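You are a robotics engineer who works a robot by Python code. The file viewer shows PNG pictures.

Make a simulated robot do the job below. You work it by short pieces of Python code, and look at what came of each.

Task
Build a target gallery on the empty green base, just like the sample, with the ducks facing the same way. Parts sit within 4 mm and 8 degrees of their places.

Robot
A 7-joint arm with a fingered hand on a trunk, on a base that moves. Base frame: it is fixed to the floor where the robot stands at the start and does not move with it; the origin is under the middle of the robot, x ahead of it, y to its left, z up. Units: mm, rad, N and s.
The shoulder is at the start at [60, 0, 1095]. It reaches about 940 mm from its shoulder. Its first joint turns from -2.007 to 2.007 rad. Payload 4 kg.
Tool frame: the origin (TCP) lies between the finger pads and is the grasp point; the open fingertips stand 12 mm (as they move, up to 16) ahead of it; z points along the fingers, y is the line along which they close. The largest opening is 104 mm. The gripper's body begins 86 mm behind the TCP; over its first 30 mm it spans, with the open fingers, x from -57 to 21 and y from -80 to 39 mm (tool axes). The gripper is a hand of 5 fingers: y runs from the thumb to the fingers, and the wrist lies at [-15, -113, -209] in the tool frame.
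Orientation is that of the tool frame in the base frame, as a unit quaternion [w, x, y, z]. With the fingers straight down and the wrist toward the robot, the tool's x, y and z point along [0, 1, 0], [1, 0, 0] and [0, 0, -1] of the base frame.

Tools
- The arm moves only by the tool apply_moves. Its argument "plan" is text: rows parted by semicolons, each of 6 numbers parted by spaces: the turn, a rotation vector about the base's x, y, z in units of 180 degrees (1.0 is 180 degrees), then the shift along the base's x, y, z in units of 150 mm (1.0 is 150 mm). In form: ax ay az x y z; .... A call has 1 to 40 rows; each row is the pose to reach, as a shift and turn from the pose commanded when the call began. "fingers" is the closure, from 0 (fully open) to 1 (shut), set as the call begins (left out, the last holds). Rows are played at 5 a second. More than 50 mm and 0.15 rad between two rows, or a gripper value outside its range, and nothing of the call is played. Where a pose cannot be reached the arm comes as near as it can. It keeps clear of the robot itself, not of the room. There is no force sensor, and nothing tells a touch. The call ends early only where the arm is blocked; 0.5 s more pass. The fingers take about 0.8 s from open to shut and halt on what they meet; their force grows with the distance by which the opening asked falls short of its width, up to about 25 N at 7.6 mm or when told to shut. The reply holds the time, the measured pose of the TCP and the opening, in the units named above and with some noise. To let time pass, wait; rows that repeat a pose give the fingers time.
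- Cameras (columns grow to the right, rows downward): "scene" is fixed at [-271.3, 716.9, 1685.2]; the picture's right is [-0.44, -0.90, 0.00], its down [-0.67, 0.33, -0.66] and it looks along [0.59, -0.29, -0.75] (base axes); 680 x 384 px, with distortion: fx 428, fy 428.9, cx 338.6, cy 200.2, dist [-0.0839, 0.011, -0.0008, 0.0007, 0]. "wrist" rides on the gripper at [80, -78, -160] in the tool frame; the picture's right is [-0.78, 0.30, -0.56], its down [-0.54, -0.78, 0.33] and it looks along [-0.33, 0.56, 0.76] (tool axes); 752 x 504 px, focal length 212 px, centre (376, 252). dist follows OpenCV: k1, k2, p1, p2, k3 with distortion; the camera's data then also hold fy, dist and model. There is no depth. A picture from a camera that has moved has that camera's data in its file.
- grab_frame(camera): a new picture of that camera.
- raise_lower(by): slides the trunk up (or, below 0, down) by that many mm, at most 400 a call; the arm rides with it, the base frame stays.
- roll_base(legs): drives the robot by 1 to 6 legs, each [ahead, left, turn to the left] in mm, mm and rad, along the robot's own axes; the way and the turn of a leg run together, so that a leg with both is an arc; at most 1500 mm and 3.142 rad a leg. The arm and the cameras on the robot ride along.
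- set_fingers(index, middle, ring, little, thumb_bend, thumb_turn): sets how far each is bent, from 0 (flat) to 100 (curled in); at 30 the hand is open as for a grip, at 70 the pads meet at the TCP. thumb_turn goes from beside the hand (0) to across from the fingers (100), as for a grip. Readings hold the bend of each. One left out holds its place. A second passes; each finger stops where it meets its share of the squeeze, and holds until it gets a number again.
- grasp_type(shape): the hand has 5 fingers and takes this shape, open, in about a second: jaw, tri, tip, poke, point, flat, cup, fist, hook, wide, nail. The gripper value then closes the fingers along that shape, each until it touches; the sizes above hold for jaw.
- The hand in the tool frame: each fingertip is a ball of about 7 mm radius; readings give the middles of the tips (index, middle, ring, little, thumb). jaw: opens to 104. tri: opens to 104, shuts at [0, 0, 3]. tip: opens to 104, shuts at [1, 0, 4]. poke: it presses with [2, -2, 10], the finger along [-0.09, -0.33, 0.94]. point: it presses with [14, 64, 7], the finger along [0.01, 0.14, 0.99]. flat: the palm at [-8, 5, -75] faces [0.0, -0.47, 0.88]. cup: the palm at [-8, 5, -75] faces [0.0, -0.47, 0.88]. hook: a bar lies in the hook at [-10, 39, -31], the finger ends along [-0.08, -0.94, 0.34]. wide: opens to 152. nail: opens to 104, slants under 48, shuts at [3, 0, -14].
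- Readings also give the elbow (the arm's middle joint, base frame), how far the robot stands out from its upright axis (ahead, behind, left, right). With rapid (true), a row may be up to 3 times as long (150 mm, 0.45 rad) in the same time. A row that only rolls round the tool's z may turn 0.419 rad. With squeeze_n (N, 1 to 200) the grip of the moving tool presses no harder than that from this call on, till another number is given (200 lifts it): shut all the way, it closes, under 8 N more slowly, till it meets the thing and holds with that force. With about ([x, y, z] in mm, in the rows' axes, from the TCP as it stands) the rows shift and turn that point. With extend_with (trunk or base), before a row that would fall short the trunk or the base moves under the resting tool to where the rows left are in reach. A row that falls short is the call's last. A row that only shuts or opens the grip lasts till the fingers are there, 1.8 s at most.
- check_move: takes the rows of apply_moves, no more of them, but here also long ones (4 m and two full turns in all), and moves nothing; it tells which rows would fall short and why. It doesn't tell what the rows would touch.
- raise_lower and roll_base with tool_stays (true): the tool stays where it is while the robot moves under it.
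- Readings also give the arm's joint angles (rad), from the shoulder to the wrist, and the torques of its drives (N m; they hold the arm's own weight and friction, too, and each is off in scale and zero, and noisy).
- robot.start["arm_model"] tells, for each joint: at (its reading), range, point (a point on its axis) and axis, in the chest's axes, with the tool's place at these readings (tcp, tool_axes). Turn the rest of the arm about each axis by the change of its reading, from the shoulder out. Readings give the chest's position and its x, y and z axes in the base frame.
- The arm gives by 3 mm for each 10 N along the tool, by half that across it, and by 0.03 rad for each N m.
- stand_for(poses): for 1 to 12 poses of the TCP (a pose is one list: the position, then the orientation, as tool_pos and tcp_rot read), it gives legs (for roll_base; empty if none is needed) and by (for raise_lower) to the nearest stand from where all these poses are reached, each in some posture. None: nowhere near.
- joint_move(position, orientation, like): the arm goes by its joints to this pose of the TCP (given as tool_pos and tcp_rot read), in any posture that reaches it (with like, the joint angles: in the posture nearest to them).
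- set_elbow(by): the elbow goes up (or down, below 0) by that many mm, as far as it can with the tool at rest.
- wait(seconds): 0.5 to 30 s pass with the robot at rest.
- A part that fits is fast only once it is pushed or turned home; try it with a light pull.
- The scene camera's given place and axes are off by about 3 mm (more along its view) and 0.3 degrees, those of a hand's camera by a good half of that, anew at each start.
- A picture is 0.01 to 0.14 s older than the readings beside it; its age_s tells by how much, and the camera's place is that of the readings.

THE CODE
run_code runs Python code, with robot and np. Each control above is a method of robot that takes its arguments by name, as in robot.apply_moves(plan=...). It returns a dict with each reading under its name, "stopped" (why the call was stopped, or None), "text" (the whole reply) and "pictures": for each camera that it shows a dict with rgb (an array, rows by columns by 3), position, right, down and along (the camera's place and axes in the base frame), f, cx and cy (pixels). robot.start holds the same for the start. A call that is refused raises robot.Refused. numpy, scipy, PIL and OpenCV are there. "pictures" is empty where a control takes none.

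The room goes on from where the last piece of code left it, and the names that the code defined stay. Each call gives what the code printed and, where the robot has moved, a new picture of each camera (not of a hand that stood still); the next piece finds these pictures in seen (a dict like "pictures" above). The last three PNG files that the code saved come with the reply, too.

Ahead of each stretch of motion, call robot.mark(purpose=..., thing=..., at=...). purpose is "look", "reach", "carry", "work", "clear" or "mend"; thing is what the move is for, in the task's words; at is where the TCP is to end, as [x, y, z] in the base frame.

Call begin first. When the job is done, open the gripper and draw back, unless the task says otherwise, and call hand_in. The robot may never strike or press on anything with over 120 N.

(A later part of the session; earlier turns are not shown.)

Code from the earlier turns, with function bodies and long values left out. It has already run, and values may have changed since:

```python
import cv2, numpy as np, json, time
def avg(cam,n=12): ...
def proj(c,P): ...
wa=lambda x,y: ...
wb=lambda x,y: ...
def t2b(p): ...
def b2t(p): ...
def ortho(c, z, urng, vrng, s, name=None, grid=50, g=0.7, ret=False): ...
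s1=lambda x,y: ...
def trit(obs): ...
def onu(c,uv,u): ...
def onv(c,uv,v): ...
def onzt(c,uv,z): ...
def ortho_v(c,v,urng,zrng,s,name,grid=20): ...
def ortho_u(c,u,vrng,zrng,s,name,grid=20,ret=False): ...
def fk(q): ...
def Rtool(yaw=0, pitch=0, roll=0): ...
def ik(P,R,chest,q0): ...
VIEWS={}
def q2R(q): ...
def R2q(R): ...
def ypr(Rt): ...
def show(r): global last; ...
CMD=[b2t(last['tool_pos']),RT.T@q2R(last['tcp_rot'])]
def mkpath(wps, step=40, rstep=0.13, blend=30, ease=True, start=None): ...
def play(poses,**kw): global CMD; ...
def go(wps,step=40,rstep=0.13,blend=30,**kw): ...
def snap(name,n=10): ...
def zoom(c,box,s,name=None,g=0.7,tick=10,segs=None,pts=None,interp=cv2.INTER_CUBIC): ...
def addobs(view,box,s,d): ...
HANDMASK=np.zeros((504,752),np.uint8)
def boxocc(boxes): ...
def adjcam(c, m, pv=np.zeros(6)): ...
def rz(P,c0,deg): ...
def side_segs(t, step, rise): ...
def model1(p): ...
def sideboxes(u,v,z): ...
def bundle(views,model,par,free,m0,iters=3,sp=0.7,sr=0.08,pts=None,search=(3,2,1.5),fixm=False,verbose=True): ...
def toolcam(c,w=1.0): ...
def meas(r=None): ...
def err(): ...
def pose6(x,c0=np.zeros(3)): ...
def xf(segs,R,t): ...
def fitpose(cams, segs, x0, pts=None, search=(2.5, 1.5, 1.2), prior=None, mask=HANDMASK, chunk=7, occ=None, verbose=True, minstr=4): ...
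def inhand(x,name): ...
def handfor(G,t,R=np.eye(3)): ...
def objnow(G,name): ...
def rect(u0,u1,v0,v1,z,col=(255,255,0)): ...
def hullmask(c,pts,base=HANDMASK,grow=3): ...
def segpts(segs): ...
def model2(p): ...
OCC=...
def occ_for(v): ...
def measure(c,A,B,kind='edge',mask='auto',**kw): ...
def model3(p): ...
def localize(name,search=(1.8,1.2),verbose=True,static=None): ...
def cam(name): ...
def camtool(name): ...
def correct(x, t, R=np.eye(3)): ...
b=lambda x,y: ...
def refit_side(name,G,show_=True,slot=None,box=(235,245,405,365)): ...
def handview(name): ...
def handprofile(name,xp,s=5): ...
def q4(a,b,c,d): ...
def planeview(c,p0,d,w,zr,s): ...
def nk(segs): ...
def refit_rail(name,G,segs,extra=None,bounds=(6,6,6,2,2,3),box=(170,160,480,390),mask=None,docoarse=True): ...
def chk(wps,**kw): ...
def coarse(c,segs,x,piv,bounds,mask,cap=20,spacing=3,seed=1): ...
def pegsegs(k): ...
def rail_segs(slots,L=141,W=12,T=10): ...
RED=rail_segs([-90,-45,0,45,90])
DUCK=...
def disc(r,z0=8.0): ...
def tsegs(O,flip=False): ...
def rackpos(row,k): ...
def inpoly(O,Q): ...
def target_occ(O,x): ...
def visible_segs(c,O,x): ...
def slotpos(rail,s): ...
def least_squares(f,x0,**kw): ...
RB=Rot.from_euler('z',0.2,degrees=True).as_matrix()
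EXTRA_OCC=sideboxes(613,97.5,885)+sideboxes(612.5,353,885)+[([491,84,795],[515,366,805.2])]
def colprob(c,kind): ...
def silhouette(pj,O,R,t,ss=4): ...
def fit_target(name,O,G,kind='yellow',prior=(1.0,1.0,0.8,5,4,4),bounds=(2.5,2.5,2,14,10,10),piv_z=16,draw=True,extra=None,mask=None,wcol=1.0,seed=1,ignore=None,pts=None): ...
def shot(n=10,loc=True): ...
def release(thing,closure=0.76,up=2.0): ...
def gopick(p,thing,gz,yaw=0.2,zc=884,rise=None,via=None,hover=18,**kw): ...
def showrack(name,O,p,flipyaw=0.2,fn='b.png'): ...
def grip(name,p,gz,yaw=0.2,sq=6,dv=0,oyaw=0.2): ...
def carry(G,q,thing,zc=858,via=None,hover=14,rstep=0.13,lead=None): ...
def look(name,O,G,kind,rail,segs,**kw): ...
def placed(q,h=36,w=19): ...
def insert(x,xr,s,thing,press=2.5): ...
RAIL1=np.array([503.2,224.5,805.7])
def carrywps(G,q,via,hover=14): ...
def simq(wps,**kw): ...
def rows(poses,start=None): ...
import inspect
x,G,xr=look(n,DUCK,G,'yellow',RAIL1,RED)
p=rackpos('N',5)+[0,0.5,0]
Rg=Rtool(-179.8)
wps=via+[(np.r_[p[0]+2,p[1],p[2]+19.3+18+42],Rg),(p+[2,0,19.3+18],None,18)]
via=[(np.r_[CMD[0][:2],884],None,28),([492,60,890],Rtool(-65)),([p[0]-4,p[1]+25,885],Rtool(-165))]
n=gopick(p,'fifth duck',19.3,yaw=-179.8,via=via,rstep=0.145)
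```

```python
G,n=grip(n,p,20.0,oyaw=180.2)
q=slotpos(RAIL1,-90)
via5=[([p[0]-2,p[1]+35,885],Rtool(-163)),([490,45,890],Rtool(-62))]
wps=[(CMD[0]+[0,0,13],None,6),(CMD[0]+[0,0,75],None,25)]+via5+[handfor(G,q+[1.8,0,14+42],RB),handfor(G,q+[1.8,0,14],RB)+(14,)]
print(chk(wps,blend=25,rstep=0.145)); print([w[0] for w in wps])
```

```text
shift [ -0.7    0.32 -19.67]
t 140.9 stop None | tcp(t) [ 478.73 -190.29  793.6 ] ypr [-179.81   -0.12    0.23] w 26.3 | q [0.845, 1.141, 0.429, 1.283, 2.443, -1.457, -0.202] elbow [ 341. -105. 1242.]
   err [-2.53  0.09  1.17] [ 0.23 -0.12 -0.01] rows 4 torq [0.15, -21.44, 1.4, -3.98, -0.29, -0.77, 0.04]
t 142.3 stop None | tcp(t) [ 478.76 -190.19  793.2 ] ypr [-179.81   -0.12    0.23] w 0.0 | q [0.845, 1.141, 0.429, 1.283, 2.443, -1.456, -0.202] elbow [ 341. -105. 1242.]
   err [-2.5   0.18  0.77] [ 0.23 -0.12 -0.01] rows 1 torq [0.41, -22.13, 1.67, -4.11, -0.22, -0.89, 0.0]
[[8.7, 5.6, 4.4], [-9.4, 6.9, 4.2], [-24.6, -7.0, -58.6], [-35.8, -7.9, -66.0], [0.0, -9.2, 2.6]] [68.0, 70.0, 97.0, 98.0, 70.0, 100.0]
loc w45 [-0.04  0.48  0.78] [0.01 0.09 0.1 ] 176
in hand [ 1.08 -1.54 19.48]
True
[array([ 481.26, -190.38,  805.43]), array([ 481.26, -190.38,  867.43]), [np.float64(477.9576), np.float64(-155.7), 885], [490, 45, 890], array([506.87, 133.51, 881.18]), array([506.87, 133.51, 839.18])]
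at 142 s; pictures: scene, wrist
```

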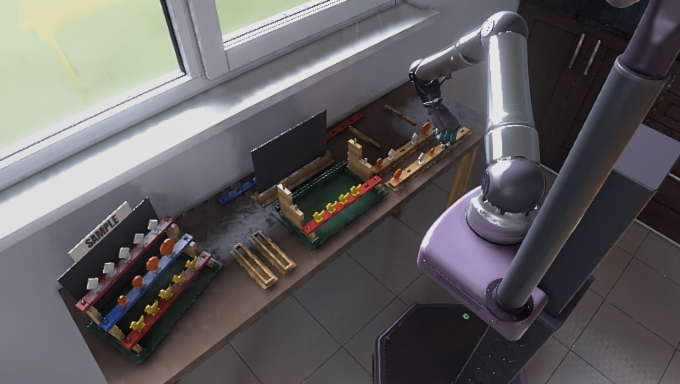

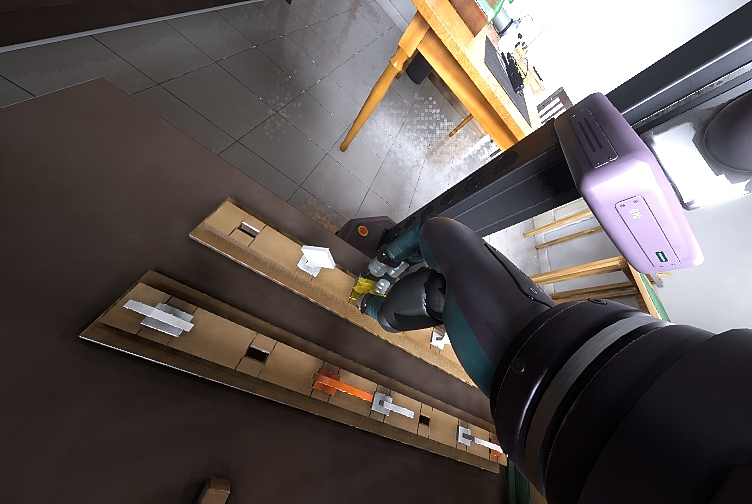

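```python
n=carry(G,q,'fifth duck to the lowest rail',via=via5,rstep=0.145)
x,G,xr=look(n,DUCK,G,'yellow',RAIL1,RED); print(x,xr,G[1])
```

```text
t 149.7 stop None | tcp(t) [504.61 133.45 840.7 ] ypr [ 0.12 -0.12  0.23] w 1.0 | q [0.799, 0.761, 0.813, 2.361, 0.646, -0.581, -1.0] elbow [ 298.  -46. 1351.]
   err [-2.26 -0.06  1.52] [-0.01  0.11 -0.2 ] rows 30 torq [0.98, -12.38, 2.32, -1.54, -0.53, -0.47, 0.05]
[[8.8, 4.7, 4.1], [-8.0, 6.9, 4.3], [-24.5, -3.9, -66.2], [-37.1, -5.6, -69.4], [0.9, -9.0, 2.6]] [70.0, 70.0, 100.0, 100.0, 69.0, 100.0]
loc w46 [ 0.48 -0.01 -0.47] [ 0.   -0.01  0.04] 105
fit [503.01 224.1  805.73   0.03  -0.13   0.21] sd [0.06 0.17 0.14 0.09 0.21 0.04] n [111] rms 0.35
target [503.82 135.55 821.79   3.9    2.48   5.64] change [ 0.84 -0.14  0.79  3.91  2.41  5.62] score [-79.8  33.1   1.2] tab tip [503.4  136.14 812.82]
[503.82 135.55 821.79   3.9    2.48   5.64] [503.01 224.1  805.73   0.03  -0.13   0.21] [ 1.98 -1.42 18.63]
at 150 s; pictures: scene, wrist, a.png
```

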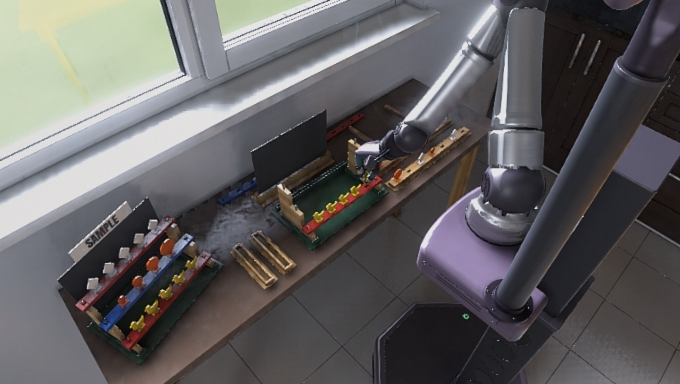

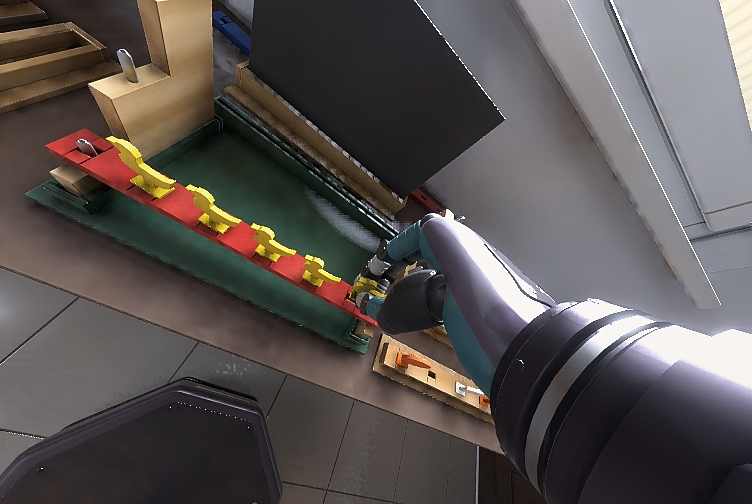

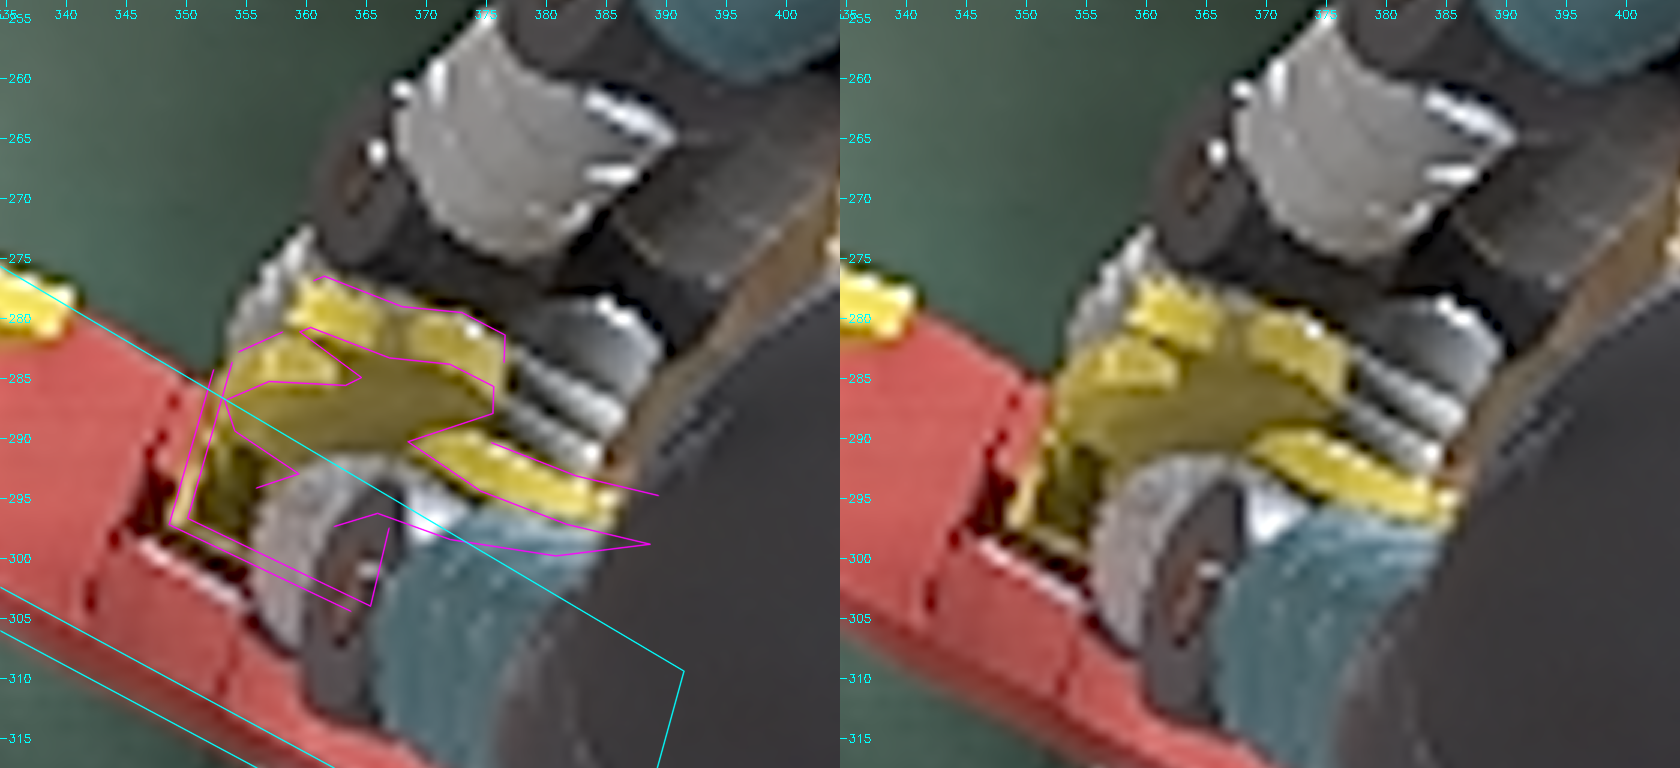

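```python
x[3]-=1.2; G=inhand(x,n); n=insert(x,xr,-90,'fifth duck into its slot')
x,G,xr=look(n,DUCK,G,'yellow',RAIL1,RED); print(x,xr,G[1])
```

```text
slot [503.34 134.1  805.69] tab off [0.07 1.86 7.11]
t 151.8 stop None | tcp(t) [504.64 132.18 822.  ] ypr [-5.04  2.53  3.11] w 0.0 | q [0.714, 0.857, 0.782, 2.379, 0.623, -0.81, -0.911] elbow [ 331.  -43. 1324.]
   err [-0.82 -0.45  2.02] [-0.29  0.08  0.01] rows 8 torq [0.27, -11.64, 1.23, -0.03, 0.0, -0.16, -0.09]
[[9.2, 4.4, 5.2], [-8.0, 6.9, 4.3], [-24.5, -3.9, -66.2], [-37.1, -5.6, -69.4], [0.6, -9.1, 2.7]] [69.0, 70.0, 100.0, 100.0, 69.0, 100.0]
loc w47 [-0.64 -0.02  0.21] [-0.01  0.03  0.09] 99
fit [502.95 223.76 805.68  -0.04  -0.05   0.11] sd [0.06 0.16 0.14 0.08 0.19 0.04] n [120] rms 0.47
target [503.18 133.29 804.42   1.49   1.41   0.54] change [ 0.06 -0.61  0.84  1.77  1.4   0.03] score [-76.4 115.5   0.4] tab tip [502.96 133.53 795.43]
[503.18 133.29 804.42   1.49   1.41   0.54] [502.95 223.76 805.68  -0.04  -0.05   0.11] [ 1.79 -1.7  17.77]
at 152 s; pictures: scene, wrist, a.png
```

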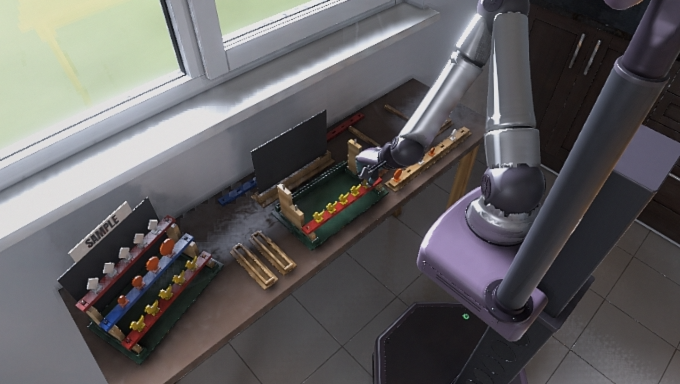

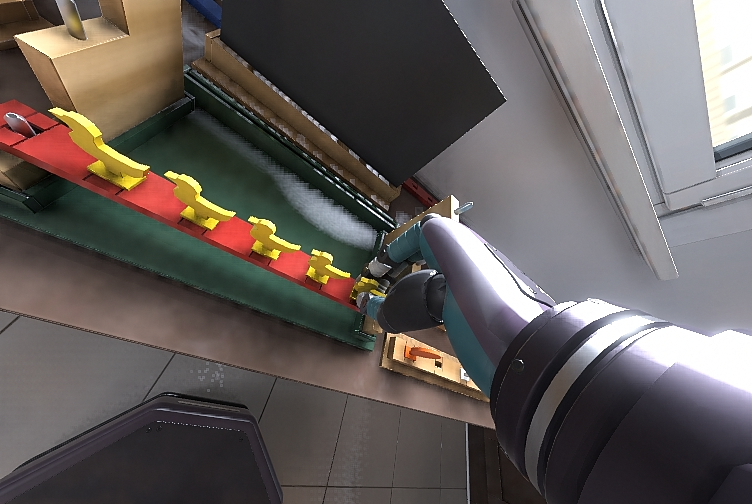

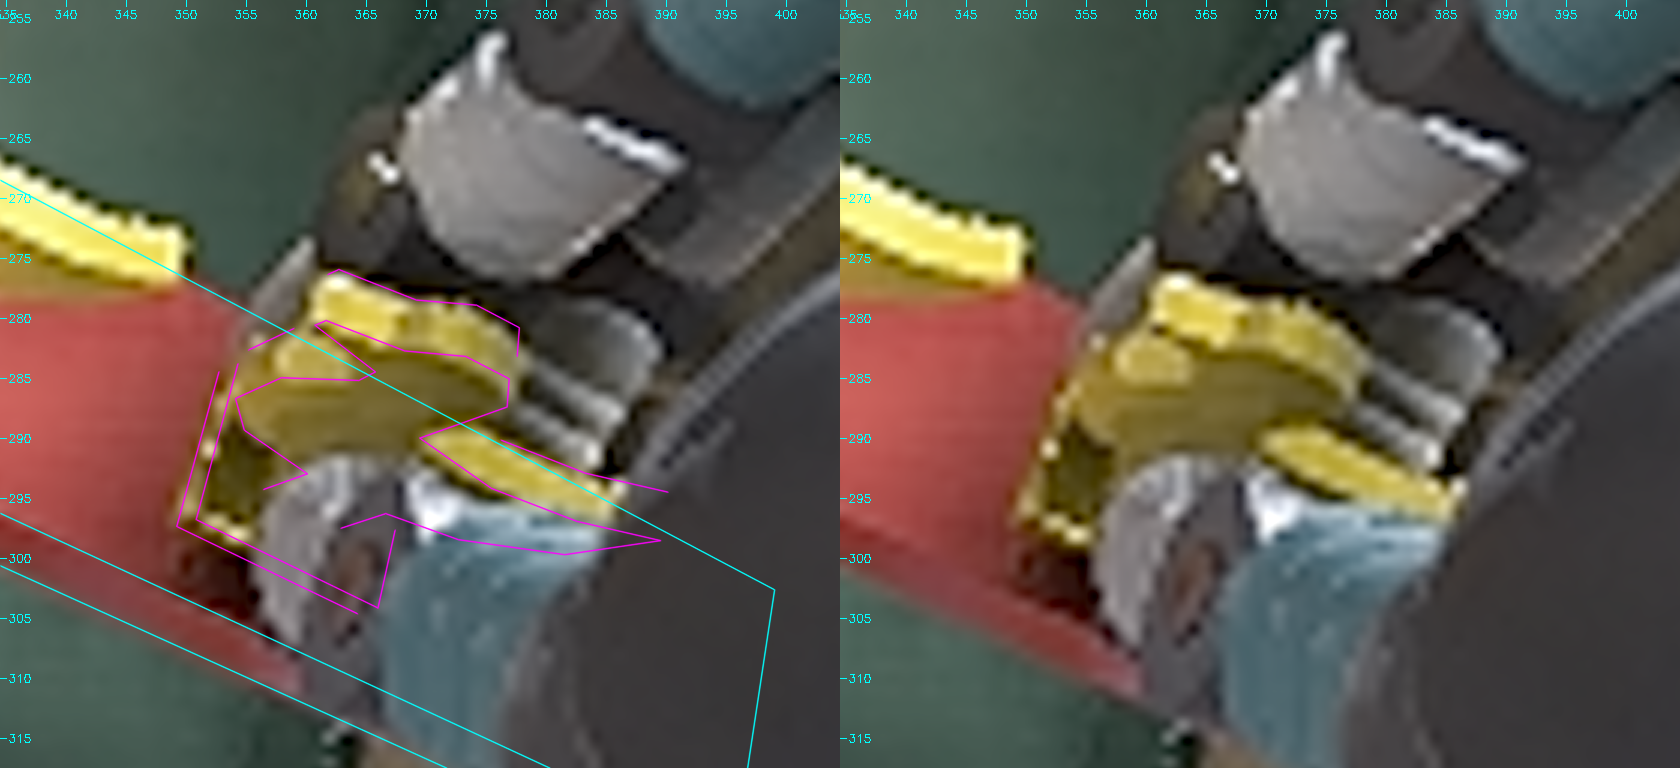

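```python
placed(slotpos(RAIL1,-90))
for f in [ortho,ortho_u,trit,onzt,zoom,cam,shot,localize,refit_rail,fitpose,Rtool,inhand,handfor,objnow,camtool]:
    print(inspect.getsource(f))
import re
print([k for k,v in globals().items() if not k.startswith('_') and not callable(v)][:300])
```

```text
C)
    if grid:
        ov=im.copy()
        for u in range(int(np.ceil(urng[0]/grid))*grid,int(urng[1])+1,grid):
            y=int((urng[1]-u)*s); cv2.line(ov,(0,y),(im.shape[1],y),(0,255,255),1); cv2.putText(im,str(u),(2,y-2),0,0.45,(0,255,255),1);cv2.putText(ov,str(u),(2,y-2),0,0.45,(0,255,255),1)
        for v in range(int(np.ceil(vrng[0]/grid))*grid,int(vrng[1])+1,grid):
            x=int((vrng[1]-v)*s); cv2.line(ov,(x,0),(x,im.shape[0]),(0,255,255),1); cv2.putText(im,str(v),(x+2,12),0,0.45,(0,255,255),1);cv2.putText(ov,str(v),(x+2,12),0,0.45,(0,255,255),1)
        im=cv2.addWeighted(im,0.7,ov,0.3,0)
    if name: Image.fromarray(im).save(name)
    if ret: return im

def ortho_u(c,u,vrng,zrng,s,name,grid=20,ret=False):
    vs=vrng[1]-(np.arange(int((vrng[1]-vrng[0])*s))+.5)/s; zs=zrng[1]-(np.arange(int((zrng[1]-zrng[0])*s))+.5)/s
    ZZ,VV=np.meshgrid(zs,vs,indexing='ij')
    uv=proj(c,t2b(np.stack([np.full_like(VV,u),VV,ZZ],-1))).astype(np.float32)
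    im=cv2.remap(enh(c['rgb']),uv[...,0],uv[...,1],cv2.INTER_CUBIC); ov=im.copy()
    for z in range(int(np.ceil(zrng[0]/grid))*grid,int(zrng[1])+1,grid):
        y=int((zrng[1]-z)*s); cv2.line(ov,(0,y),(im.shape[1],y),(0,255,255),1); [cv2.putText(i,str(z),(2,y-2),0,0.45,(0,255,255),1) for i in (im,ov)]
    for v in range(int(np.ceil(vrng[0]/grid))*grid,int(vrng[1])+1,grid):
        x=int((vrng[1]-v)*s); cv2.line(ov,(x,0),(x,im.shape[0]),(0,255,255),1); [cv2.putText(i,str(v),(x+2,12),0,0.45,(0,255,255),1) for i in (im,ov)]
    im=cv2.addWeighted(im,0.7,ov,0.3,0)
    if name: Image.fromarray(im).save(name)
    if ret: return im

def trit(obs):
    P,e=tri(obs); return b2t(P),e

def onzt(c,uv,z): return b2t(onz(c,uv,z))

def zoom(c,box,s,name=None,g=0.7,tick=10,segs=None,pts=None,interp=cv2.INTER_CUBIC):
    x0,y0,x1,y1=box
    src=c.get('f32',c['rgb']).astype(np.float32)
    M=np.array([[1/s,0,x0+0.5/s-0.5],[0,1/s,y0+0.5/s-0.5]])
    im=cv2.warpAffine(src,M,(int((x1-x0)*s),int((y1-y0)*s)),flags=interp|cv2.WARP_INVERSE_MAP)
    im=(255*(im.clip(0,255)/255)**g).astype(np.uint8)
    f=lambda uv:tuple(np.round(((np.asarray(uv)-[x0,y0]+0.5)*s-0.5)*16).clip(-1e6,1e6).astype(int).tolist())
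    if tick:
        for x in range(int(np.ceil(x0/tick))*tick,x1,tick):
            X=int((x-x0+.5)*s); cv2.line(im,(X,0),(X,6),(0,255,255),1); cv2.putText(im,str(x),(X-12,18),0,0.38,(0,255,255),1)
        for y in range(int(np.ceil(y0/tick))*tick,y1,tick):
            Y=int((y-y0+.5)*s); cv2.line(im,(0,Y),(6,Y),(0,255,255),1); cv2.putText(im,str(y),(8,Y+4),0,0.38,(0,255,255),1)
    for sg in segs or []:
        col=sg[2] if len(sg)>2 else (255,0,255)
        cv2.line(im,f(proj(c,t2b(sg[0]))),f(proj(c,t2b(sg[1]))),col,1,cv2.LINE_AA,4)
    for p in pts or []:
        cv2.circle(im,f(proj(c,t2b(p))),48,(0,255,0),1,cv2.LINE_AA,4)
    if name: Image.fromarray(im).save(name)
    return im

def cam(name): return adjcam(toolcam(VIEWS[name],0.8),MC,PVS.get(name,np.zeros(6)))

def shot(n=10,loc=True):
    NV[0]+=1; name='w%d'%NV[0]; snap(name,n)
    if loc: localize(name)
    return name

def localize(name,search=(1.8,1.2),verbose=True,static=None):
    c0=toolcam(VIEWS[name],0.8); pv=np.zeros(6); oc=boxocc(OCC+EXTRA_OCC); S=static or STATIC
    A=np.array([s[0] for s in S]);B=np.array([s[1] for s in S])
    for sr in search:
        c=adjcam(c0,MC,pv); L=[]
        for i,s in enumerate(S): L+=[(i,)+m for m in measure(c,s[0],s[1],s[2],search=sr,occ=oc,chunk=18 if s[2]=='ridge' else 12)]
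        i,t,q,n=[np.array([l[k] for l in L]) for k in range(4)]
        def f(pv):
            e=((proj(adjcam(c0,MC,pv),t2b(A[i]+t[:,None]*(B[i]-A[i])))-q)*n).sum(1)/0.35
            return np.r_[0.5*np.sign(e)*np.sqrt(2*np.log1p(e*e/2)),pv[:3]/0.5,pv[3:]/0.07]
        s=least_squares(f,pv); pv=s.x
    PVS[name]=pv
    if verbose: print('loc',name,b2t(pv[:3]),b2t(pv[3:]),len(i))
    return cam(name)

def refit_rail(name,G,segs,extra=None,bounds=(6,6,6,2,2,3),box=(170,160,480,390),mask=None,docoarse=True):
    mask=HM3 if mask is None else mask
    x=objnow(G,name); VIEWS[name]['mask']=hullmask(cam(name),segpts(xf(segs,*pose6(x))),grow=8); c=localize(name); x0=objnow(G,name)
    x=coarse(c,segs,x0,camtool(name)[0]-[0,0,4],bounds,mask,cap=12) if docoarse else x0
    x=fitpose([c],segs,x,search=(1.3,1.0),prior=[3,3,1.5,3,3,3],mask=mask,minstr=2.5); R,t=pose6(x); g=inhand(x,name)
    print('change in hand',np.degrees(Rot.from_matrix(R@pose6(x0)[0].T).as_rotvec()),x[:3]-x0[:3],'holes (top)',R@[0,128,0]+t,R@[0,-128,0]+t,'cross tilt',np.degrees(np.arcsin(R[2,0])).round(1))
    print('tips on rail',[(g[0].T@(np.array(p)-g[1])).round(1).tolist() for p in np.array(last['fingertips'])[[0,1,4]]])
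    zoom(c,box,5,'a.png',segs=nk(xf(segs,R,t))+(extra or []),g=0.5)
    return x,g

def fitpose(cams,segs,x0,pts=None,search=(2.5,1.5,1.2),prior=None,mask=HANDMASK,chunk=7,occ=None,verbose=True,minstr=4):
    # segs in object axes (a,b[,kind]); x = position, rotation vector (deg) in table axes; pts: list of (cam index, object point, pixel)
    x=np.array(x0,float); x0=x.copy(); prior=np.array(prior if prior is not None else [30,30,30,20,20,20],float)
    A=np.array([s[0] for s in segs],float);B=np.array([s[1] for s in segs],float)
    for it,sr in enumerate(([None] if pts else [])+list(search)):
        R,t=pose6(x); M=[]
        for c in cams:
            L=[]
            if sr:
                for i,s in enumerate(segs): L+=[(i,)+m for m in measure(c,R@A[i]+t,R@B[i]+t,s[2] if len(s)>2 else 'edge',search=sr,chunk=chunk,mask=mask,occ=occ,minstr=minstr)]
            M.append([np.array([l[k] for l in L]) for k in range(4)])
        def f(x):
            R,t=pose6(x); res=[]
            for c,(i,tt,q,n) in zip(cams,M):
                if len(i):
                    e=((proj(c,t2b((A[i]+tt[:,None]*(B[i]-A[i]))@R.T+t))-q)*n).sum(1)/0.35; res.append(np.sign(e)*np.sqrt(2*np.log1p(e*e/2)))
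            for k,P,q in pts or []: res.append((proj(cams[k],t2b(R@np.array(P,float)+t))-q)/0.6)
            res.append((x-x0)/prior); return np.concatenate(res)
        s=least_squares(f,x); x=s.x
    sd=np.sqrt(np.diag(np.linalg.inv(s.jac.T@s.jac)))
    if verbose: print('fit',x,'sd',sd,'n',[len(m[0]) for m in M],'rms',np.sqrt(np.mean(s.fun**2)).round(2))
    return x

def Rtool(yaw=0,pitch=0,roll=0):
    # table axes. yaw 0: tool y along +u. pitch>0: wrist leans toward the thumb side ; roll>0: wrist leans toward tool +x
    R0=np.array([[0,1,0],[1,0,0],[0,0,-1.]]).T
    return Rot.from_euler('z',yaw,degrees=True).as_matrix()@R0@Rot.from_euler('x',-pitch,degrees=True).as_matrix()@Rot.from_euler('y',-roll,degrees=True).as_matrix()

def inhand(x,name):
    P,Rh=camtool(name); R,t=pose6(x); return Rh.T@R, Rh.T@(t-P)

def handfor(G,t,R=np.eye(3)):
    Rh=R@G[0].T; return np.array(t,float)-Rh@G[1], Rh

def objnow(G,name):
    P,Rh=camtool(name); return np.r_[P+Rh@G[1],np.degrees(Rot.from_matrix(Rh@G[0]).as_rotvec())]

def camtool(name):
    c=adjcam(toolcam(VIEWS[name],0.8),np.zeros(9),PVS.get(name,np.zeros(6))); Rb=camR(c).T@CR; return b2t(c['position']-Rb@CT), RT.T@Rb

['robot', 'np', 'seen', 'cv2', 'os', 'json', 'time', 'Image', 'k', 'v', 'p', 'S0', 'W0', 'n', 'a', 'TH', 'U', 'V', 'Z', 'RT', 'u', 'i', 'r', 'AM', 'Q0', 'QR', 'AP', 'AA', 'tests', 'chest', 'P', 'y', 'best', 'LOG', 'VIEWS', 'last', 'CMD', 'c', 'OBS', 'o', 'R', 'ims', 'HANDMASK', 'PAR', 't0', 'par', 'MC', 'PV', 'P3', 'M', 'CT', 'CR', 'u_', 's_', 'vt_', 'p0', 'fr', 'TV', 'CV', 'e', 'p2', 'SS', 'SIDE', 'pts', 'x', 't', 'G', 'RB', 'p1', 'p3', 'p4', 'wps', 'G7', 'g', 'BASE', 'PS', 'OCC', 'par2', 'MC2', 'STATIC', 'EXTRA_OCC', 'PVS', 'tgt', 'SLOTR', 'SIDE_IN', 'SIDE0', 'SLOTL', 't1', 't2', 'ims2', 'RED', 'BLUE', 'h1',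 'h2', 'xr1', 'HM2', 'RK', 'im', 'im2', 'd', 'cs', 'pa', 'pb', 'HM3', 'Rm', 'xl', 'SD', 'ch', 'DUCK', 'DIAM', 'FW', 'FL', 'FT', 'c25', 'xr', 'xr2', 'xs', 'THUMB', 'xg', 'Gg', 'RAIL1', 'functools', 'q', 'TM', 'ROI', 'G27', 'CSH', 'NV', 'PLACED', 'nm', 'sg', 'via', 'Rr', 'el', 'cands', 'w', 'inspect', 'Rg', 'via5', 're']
at 152 s; pictures: none, as the robot has not moved
```

```python
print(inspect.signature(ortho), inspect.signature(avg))
for k in VIEWS:
    try: print(k, camtool(k)[0].round(0), np.round(np.degrees(np.arctan2(camtool(k)[1][1,1],camtool(k)[1][0,1]))), end=' | ')
    except Exception as e: print(k,'x',end=' | ')
print(); print(OCC); print(EXTRA_OCC)
sc=avg('scene')
ortho(sc,760,(420,860),(60,960),1.6,'a.png',grid=50)
zoom(sc,(40,150,320,380),5,'b.png')
```

```text
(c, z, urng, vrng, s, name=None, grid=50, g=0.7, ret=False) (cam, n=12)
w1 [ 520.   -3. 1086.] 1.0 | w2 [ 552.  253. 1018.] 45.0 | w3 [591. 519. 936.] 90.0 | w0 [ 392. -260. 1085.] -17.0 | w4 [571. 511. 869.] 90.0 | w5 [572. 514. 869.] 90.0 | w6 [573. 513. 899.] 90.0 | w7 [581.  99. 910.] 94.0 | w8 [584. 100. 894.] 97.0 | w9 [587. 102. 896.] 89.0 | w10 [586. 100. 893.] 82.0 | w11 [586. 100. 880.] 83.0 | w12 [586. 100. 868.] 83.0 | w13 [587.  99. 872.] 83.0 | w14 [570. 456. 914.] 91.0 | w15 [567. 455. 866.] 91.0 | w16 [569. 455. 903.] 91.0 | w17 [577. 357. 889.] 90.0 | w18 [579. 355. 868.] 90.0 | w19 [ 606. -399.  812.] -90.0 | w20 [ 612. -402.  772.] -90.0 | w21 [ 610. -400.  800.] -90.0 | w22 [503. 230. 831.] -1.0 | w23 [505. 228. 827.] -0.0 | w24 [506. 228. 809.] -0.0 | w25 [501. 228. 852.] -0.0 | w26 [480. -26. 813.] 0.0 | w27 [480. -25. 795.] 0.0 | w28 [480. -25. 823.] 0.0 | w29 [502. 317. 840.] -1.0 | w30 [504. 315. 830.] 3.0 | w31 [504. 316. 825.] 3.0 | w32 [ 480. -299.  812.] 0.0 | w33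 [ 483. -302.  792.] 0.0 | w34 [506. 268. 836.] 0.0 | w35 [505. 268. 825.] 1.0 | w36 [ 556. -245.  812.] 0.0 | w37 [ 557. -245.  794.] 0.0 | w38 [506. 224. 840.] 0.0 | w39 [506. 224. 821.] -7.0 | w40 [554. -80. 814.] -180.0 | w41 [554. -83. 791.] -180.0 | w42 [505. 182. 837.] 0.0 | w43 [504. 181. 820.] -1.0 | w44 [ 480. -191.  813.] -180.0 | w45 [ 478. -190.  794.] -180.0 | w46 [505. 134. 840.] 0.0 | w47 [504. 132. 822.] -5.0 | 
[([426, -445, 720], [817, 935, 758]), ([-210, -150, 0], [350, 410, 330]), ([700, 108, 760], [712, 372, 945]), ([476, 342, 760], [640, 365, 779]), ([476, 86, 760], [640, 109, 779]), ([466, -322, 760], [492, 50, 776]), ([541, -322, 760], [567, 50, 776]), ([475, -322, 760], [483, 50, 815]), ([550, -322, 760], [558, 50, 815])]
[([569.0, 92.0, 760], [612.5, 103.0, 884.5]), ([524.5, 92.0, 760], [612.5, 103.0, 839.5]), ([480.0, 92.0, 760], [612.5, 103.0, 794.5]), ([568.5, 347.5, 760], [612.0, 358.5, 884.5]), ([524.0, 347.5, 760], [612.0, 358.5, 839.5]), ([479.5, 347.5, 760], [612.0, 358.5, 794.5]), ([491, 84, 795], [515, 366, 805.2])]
at 152 s; pictures: a.png, b.png
```

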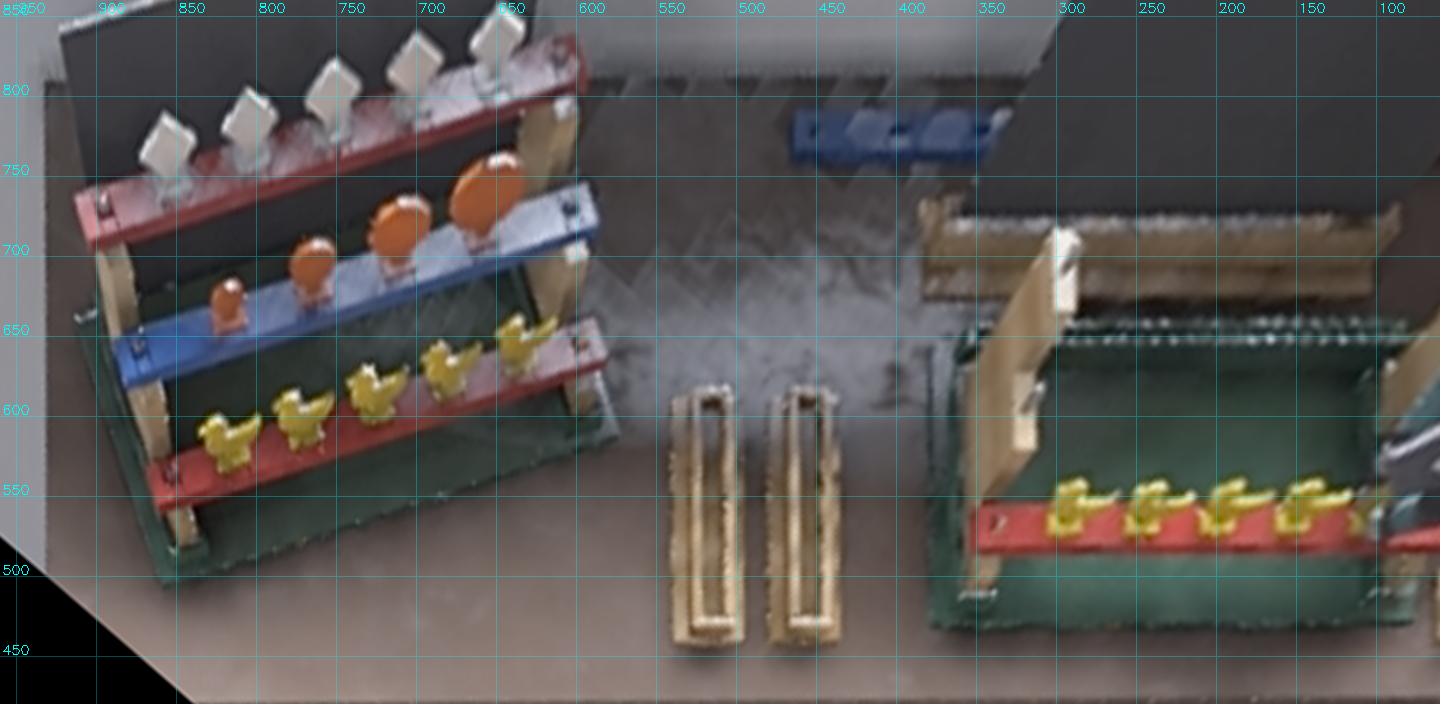

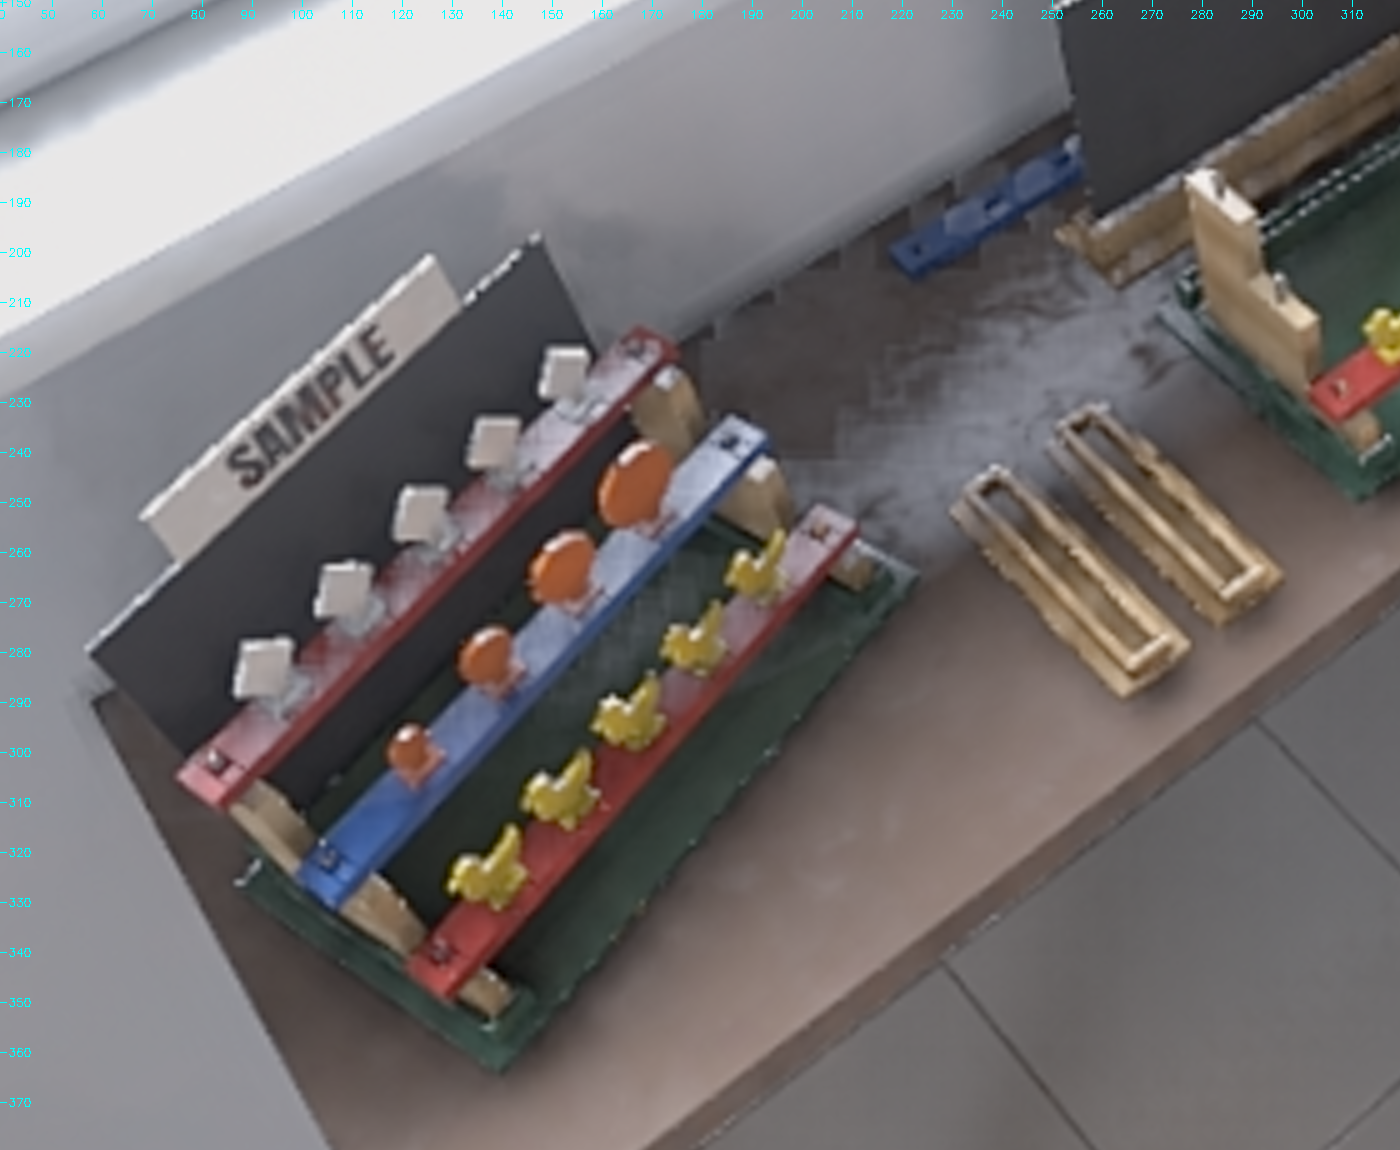

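```python
P,Rh=meas()
cp=P+Rh@[80,-78,-160]; wr=P+Rh@[-15,-113,-209]
zoom(sc,(330,110,450,210),10,'a.png',pts=[cp,wr,P])
print(cp,wr)
for nm,uv,z in [('sample panel TR',(147,197),945),('top rail end a',(167.5,215),895.5),('top rail end b',(175,220),895.5),('blue end a',(187,233),850.5),('blue end b',(193,238.5),850.5),('low a',(204.5,250.5),805.5),('low b',(211,255),805.5),('diamond top',(156,219),933),('disc top',(171,238),901),('sign TR',(126,200.5),985),('panel TL',(251,150),945)]:
    print(nm,onzt(sc,np.array(uv,float),z))
zoom(cam('w17'),(0,0,752,504),1.6,'b.png',tick=50)
zoom(cam('w29'),(0,0,752,504),1.6,'c.png',tick=50)
```

```text
[427.96 227.85 973.82] [ 382.65  139.29 1026.31]
sample panel TR [743.14 643.42 945.  ]
top rail end a [706.51 624.71 895.5 ]
top rail end b [679.83 618.7  895.5 ]
blue end a [663.9  608.48 850.5 ]
blue end b [638.88 606.04 850.5 ]
low a [623.38 595.15 805.5 ]
low b [600.51 590.26 805.5 ]
diamond top [678.05 657.08 933.  ]
disc top [633.21 652.97 901.  ]
sign TR [723.46 690.4  985.  ]
panel TL [708.2  366.29 945.  ]
at 152 s; pictures: a.png, b.png, c.png
```

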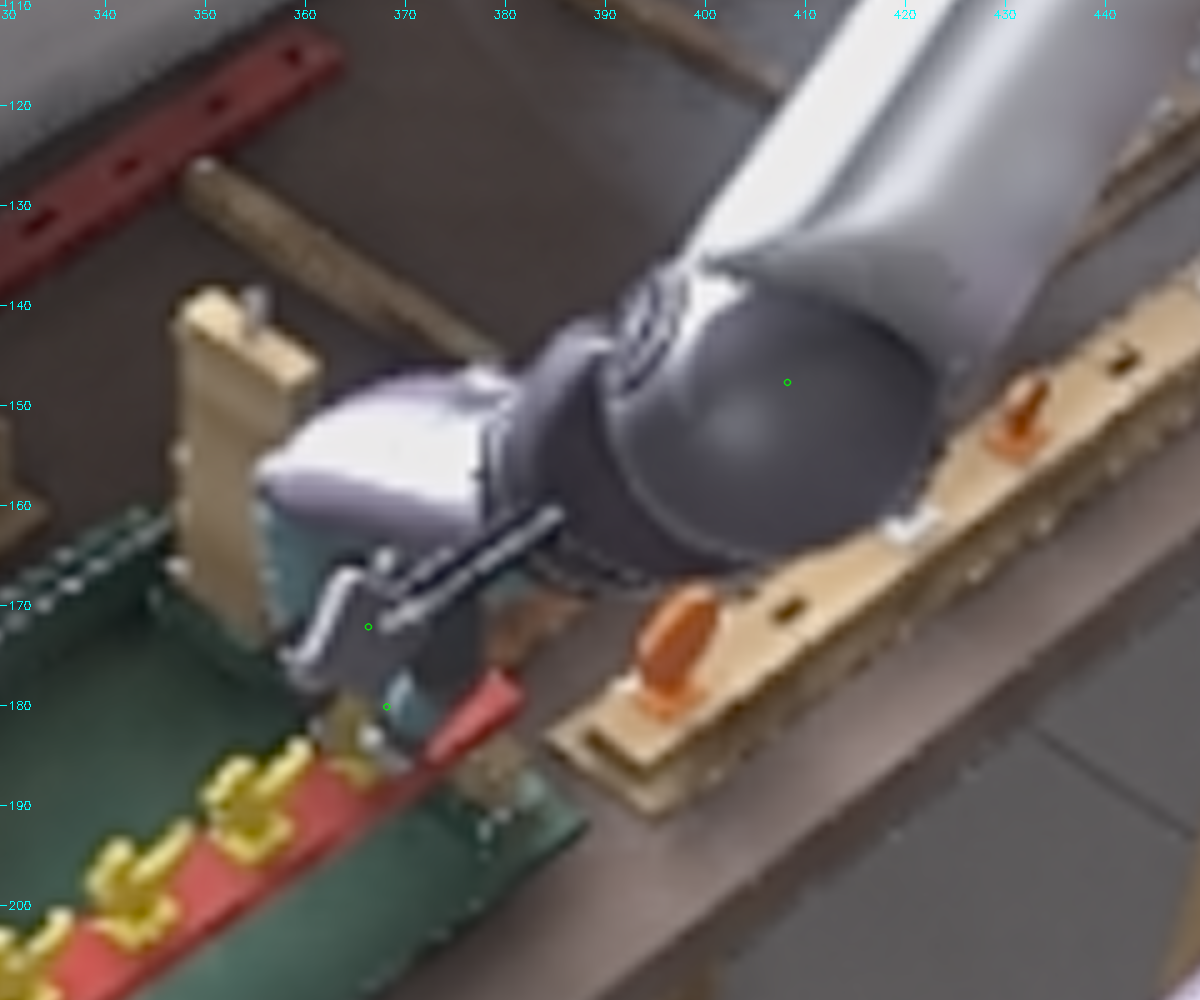

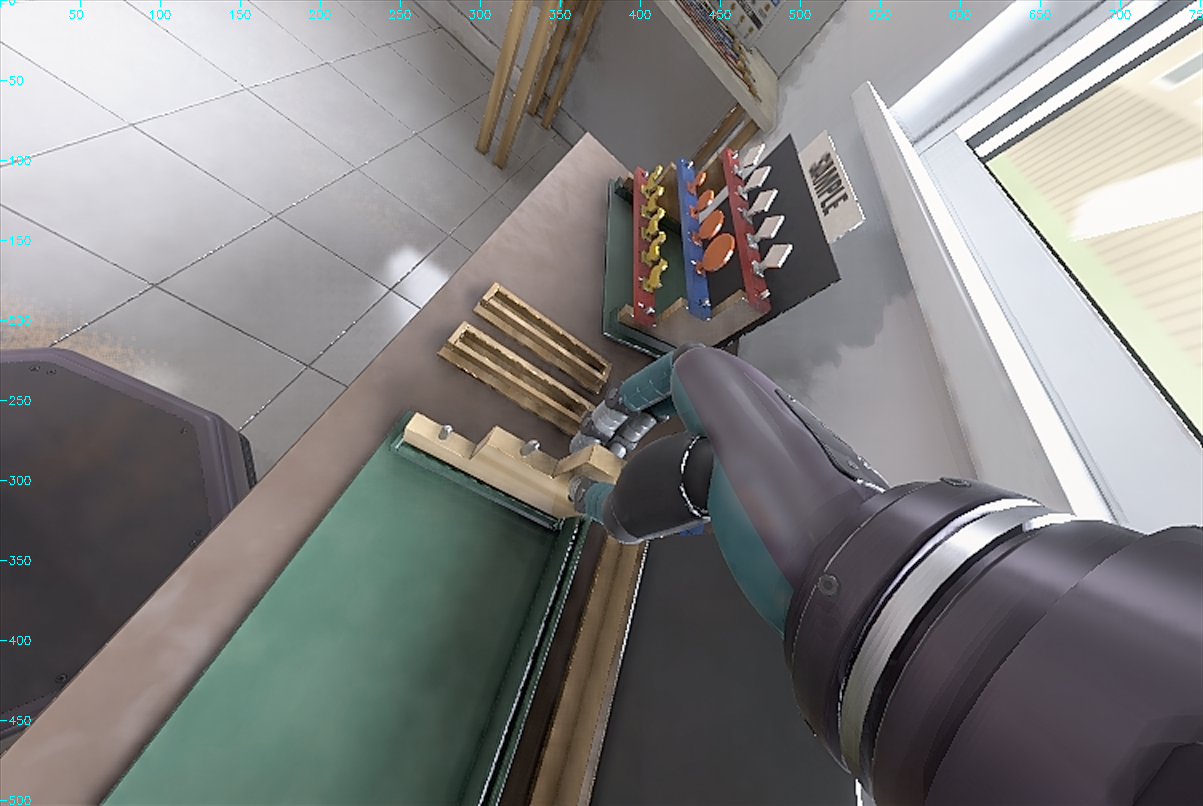

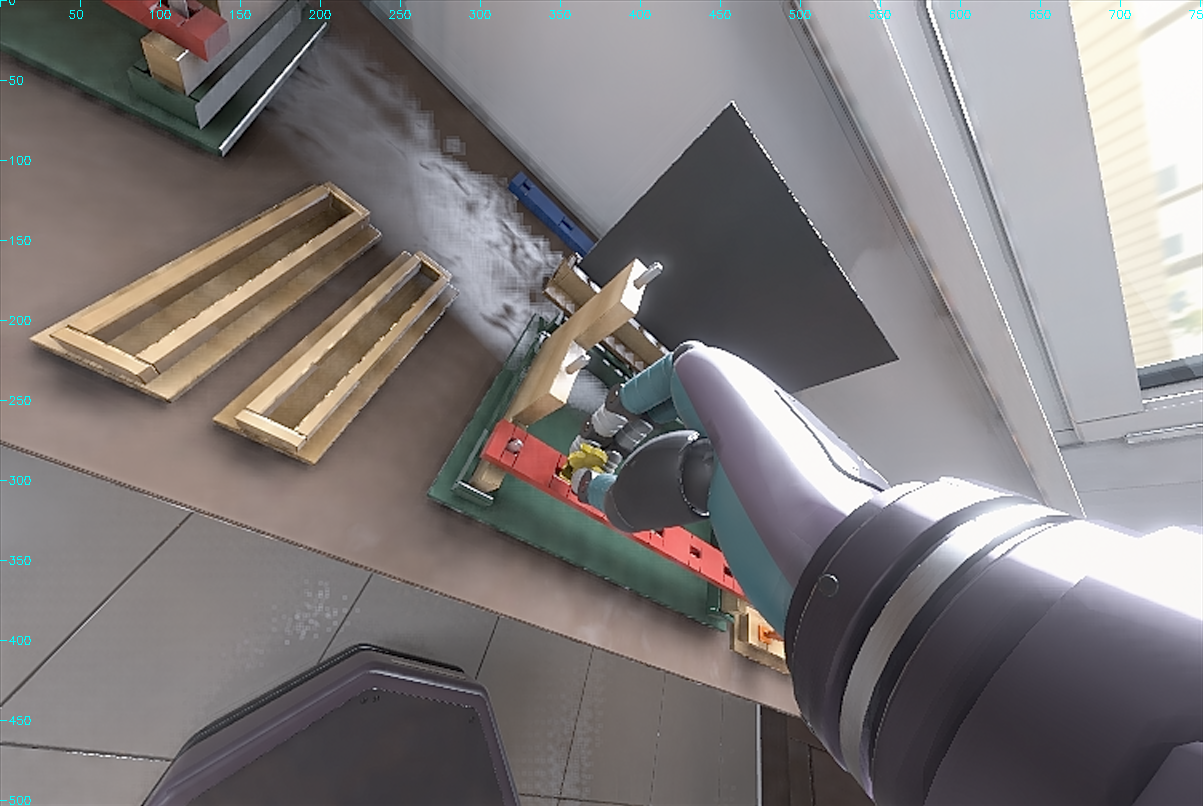

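```python
names=['w25','w29','w34','w38','w42','w46']
cs=[cam(k) for k in names]
A,e=trit([(cam('w29'),(458,64)),(sc,(251,150))]); print(A,e)
B,e=trit([(cam('w29'),(562,224)),(cam('w42'),(533,149)),(cam('w46'),(506,119))]); print(B,e)
def fitpanel(cs,par):
    for sr in (3,1.5,1.0):
        def segs(p):
            uL,uR,vL,vR,zt,lean=p
            return [(np.array([uL,vL,zt]),np.array([uR,vR,zt])),(np.array([uL,vL,zt]),np.array([uL-lean*0.8,vL,zt-150])),(np.array([uR,vR,zt]),np.array([uR-lean*0.8,vR,zt-150]))]
        M=[]
        for c in cs:
            for i,s in enumerate(segs(par)):
                M+=[(c,i)+m for m in measure(c,s[0],s[1],'edge',search=sr,chunk=12,mask=HANDMASK,minstr=4)]
        def f(p):
            S=segs(p); e=np.array([((proj(c,t2b(S[i][0]+t*(S[i][1]-S[i][0])))-q)*n).sum() for c,i,t,q,n in M])/0.35
            return np.sign(e)*np.sqrt(2*np.log1p(e*e/2))
        s=least_squares(f,par); par=s.x
    print(par,len(M),np.sqrt(np.mean(s.fun**2)),np.sqrt(np.diag(np.linalg.inv(s.jac.T@s.jac)))); return par,segs(par)
PP,PSEG=fitpanel(cs,np.array([A[0],B[0],A[1],B[1],945,0.]))
zoom(cam('w29'),(290,80,440,230),7,'a.png',segs=PSEG)
zoom(cam('w34'),(230,50,400,220),6,'b.png',segs=PSEG)
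ortho(sc,763,(640,830),(330,500),6,'c.png',grid=10)
```

```text
[700.36 368.77 953.18] [1.76, 0.67]
[697.53 108.91 953.91] [0.81, 1.08, 0.35]
Traceback (most recent call last):
  File "code78", line 19, in <module>
    PP,PSEG=fitpanel(cs,np.array([A[0],B[0],A[1],B[1],945,0.]))
            ~~~~~~~~^^^^^^^^^^^^^^^^^^^^^^^^^^^^^^^^^^^^^^^^^^^
  File "code78", line 17, in fitpanel
    s=least_squares(f,par); par=s.x
  File "code52", line 6, in least_squares
    return _so.least_squares(f,x0,**kw)
           ~~~~~~~~~~~~~~~~~^^^^^^^^^^^
  File "code78", line 15, in f
    S=segs(p); e=np.array([((proj(c,t2b(S[i][0]+t*(S[i][1]-S[i][0])))-q)*n).sum() for c,i,t,q,n in M])/0.35
                                                                                      ^^^^^^^^^
ValueError: too many values to unpack (expected 5)
at 152 s; pictures: none, as the robot has not moved
```

```python
def fitpanel(cs,par):
    def segs(p):
        uL,uR,vL,vR,zt,lean=p
        return [(np.array([uL,vL,zt]),np.array([uR,vR,zt])),(np.array([uL,vL,zt]),np.array([uL-lean*0.8,vL,zt-150])),(np.array([uR,vR,zt]),np.array([uR-lean*0.8,vR,zt-150]))]
    for sr in (3,1.5,1.0):
        M=[]
        for c in cs:
            for i,s in enumerate(segs(par)):
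                M+=[(c,i)+tuple(m[:3]) for m in measure(c,s[0],s[1],'edge',search=sr,chunk=12,mask=HANDMASK,minstr=4)]
        def f(p):
            S=segs(p); e=np.array([((proj(c,t2b(S[i][0]+t*(S[i][1]-S[i][0])))-q)*n).sum() for c,i,t,q,n in M])/0.35
            return np.sign(e)*np.sqrt(2*np.log1p(e*e/2))
        s=least_squares(f,par); par=s.x
    print(par,len(M),np.sqrt(np.mean(s.fun**2)),np.sqrt(np.diag(np.linalg.inv(s.jac.T@s.jac)))); return par,segs(par)
PP,PSEG=fitpanel(cs,np.array([A[0],B[0],A[1],B[1],953,0.]))
zoom(cam('w29'),(290,40,480,230),6,'a.png',segs=PSEG)
zoom(cam('w34'),(230,50,400,220),6,'b.png',segs=PSEG)
ortho(sc,763,(640,830),(330,500),6,'c.png',grid=10)
```

```text
[697.35 696.21 368.83 109.71 953.22  -4.88] 194 0.944291326156979 [0.47 0.44 0.07 0.27 0.08 0.73]
at 152 s; pictures: a.png, b.png, c.png
```

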